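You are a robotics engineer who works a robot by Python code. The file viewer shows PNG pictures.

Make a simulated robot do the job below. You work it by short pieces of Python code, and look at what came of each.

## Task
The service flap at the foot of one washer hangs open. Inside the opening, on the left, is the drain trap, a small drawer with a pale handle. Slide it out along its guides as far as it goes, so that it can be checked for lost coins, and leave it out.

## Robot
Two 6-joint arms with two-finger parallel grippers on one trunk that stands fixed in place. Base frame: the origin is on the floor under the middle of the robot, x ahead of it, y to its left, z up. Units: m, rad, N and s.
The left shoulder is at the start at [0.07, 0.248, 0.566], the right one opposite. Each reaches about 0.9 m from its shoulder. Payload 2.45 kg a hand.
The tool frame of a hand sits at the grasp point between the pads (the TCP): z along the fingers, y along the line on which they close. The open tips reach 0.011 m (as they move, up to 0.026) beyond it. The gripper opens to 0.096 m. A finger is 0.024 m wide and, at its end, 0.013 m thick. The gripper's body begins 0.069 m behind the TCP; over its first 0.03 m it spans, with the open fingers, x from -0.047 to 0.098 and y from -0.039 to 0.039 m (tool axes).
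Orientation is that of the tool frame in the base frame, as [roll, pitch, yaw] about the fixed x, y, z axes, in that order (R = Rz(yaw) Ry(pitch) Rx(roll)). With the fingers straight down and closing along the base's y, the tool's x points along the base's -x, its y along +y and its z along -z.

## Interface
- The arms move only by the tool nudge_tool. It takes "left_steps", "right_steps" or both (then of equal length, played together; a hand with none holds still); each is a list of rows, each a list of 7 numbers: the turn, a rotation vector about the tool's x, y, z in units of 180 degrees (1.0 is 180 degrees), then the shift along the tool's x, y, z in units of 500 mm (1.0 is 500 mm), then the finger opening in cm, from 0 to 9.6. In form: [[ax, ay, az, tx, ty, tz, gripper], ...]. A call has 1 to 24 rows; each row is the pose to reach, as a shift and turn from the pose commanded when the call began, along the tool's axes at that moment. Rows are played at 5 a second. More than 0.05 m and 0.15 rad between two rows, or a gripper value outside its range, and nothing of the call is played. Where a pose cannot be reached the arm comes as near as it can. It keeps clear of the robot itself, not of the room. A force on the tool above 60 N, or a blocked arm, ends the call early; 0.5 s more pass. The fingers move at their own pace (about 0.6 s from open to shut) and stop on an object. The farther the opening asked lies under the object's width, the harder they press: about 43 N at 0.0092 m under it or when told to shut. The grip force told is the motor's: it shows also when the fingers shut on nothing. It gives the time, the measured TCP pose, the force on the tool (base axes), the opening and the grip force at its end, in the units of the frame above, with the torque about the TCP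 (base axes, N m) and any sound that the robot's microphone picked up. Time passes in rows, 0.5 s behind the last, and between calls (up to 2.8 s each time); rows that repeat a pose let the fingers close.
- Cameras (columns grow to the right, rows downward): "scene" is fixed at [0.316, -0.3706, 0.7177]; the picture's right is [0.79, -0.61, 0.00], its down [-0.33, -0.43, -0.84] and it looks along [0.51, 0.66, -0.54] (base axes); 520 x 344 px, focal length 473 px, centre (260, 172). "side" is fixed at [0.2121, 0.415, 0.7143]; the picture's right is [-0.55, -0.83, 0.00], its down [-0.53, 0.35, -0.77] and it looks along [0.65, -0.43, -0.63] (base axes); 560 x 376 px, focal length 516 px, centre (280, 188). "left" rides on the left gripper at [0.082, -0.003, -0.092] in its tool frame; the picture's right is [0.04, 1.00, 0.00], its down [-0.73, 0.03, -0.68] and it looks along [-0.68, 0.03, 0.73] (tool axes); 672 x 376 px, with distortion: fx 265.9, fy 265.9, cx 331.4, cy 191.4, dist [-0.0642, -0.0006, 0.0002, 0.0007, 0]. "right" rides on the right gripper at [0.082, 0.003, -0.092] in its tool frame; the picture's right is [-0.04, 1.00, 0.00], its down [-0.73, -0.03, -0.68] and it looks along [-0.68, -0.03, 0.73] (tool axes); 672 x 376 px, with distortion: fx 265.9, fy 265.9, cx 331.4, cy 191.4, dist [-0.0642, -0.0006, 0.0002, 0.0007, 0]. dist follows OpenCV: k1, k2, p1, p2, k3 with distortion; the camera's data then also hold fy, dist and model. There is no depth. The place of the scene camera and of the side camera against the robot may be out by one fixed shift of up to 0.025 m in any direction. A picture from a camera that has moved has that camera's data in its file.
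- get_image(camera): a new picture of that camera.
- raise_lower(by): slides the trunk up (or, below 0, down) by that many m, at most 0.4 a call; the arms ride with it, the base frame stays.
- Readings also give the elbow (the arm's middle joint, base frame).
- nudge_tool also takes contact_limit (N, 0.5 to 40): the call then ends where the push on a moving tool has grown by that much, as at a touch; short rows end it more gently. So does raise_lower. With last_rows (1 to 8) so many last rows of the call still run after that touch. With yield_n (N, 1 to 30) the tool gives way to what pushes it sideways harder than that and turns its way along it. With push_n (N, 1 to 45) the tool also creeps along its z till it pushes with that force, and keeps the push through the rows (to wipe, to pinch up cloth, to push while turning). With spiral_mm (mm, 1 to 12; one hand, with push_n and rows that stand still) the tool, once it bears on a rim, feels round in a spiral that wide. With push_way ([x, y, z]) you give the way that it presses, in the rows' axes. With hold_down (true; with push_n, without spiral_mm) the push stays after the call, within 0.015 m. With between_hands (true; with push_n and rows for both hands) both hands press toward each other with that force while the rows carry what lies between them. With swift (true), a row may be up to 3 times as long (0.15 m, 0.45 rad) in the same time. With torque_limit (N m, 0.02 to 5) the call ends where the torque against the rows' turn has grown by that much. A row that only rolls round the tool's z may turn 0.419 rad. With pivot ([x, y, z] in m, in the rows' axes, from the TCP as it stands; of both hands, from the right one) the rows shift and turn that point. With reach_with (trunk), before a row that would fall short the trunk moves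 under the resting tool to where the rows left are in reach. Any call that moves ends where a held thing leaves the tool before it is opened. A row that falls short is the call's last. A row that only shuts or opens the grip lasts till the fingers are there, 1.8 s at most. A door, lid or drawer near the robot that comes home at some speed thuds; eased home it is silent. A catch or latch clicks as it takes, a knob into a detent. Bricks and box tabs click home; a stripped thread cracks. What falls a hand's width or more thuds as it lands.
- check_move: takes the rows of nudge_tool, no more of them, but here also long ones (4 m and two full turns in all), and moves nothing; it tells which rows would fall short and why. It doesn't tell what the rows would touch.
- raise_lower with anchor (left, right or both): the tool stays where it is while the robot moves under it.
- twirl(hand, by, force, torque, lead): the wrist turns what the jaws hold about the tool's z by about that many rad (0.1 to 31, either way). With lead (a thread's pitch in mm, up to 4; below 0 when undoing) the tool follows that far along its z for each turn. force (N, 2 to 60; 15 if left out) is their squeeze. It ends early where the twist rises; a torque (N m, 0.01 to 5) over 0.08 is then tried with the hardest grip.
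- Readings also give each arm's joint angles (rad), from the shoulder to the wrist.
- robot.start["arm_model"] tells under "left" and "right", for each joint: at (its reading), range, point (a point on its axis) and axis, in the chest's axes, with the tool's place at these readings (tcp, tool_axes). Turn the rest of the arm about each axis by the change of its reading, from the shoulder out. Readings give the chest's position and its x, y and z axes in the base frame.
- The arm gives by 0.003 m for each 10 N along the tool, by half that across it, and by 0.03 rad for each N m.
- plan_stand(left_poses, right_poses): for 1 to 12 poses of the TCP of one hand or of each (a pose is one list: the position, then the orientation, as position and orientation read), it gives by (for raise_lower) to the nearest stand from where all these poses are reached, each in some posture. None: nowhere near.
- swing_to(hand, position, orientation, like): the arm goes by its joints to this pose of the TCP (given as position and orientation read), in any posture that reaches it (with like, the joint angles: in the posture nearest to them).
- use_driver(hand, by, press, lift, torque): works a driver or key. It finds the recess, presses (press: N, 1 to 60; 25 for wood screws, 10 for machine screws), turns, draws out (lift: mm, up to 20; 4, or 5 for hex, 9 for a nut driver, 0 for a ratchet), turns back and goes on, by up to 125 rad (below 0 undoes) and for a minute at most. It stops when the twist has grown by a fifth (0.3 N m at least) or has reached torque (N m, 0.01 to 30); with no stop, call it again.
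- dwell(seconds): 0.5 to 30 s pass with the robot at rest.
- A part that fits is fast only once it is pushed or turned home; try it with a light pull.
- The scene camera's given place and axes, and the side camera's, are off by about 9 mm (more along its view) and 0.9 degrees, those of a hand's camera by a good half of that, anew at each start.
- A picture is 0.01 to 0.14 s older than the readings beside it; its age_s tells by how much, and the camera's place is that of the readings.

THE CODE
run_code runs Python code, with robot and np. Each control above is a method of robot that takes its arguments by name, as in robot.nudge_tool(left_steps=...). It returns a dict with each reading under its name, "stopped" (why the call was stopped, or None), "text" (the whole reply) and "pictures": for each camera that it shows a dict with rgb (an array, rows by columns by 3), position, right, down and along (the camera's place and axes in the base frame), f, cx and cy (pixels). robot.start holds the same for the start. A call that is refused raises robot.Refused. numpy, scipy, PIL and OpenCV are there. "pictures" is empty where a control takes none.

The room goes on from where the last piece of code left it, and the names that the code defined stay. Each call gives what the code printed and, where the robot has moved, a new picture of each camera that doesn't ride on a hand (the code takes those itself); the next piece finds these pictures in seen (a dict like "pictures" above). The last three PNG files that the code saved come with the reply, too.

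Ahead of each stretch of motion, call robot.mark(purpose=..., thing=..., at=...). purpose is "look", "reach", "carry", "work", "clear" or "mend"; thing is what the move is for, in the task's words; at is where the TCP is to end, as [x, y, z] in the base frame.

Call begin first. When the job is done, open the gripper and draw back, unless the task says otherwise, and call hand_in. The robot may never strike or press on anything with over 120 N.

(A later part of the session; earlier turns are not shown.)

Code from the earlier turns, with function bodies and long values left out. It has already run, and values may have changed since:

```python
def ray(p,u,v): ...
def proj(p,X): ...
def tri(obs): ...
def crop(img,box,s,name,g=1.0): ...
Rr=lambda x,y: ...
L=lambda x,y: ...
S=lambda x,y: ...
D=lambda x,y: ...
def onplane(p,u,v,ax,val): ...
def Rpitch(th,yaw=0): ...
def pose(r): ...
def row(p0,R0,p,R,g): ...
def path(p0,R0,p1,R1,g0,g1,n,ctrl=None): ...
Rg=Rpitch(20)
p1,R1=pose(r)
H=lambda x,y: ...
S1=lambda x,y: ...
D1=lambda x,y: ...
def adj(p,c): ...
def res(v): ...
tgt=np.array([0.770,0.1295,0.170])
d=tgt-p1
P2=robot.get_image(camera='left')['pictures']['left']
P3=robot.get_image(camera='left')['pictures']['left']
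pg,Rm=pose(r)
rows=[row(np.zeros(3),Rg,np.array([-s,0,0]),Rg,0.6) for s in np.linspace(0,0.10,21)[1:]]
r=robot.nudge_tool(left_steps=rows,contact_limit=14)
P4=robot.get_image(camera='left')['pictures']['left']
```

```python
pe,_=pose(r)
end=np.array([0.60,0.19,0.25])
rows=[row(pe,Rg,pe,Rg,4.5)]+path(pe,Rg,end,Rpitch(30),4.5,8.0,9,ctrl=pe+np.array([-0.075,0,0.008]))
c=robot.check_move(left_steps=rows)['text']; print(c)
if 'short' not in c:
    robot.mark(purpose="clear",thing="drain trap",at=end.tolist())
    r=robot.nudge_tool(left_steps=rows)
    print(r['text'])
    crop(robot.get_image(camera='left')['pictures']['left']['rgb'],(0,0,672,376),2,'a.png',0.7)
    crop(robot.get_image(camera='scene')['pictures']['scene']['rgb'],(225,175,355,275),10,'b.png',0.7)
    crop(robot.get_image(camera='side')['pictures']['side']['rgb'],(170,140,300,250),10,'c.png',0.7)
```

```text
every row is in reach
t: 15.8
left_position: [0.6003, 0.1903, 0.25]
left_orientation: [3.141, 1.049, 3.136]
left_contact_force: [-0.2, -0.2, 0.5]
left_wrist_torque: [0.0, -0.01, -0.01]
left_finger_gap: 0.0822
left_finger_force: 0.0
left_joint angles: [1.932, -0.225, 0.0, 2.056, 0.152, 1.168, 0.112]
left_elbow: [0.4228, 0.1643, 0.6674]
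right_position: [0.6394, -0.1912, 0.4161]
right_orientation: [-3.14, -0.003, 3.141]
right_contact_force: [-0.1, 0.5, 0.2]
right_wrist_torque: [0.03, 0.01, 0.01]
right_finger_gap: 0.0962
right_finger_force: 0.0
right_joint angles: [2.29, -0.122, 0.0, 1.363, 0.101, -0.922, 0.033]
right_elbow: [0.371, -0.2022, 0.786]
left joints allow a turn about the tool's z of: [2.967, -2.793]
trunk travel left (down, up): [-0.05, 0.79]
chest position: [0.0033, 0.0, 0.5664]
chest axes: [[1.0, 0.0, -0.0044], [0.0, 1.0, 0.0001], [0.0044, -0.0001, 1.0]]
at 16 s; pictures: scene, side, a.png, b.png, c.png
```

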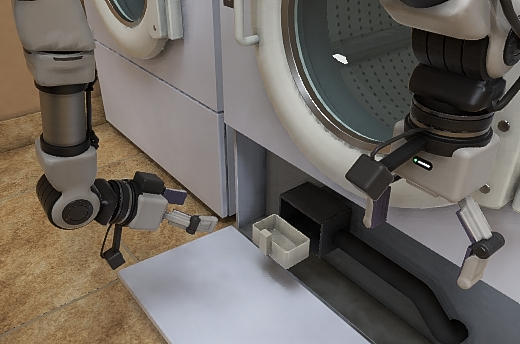

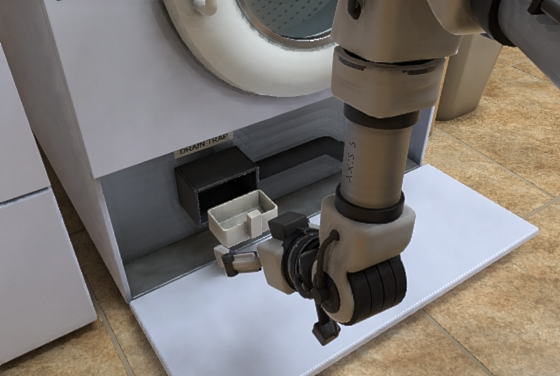

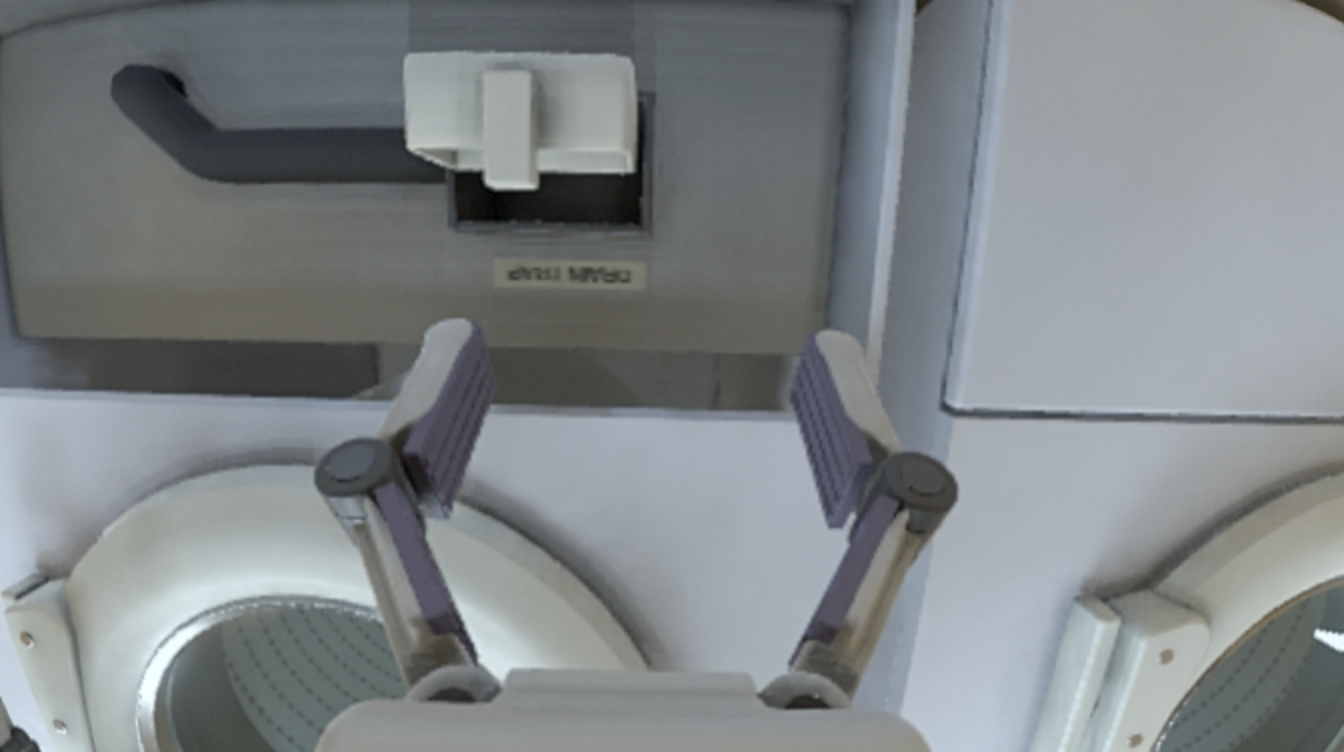

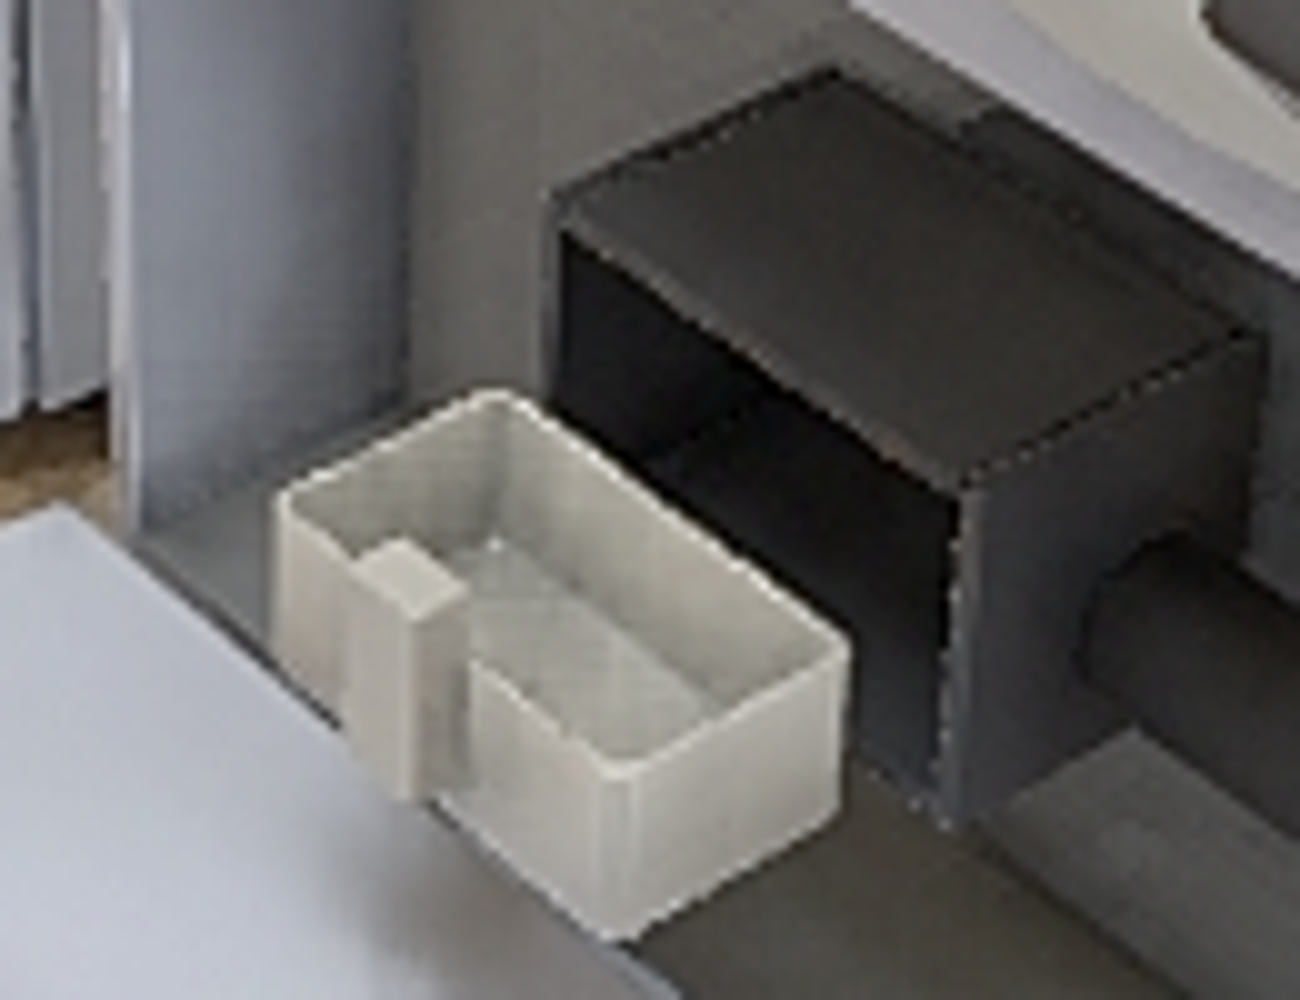

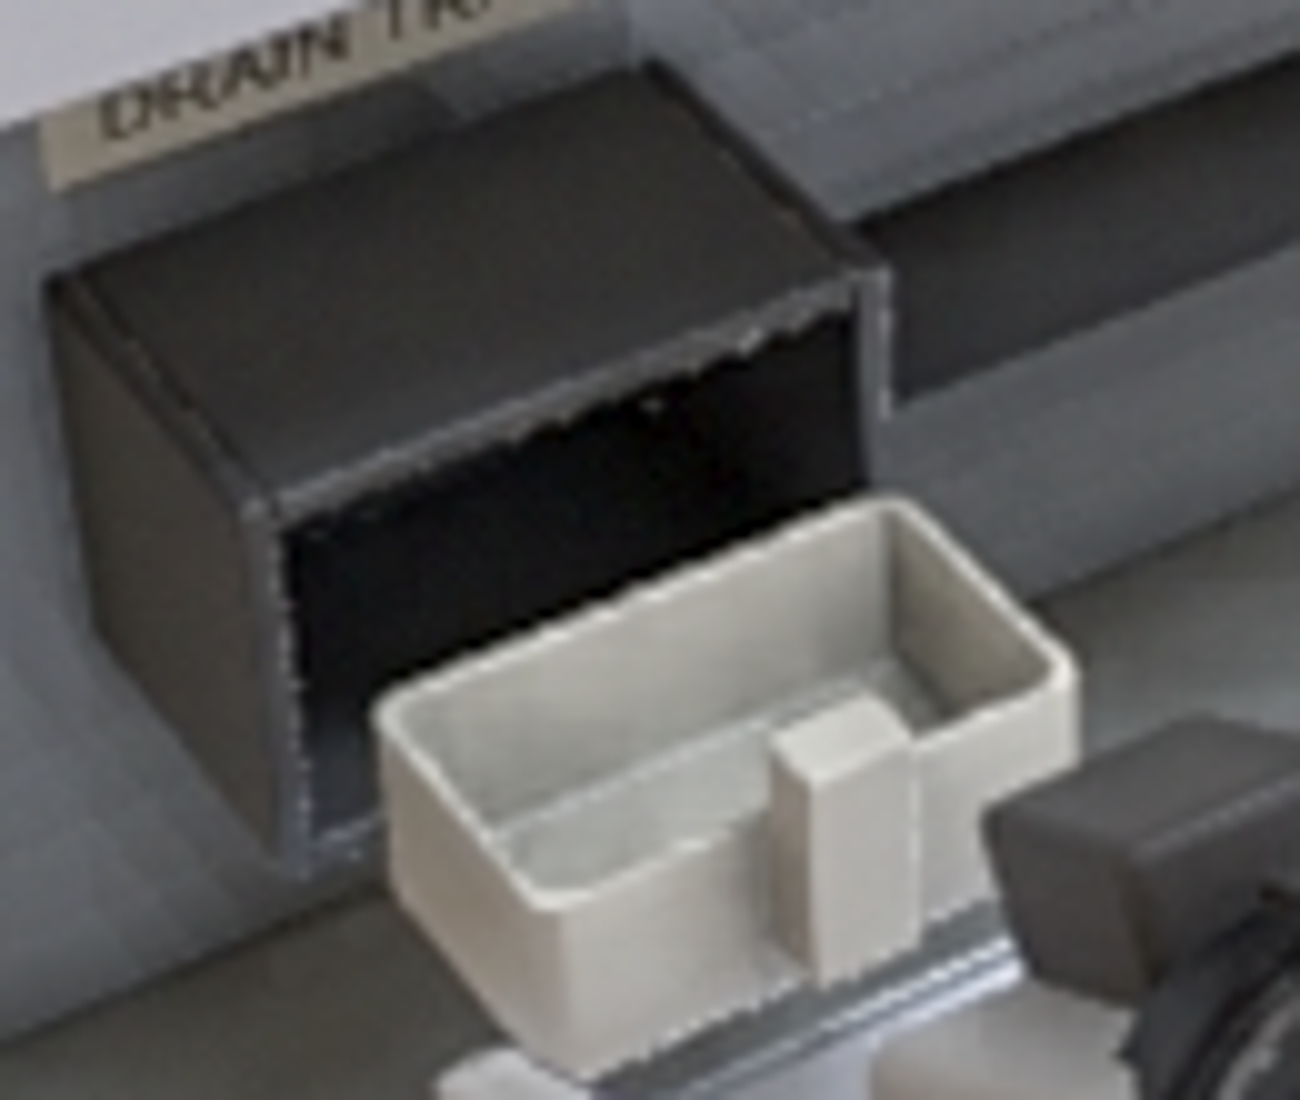

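Request:
hand_in()

```text
Handed in.
```

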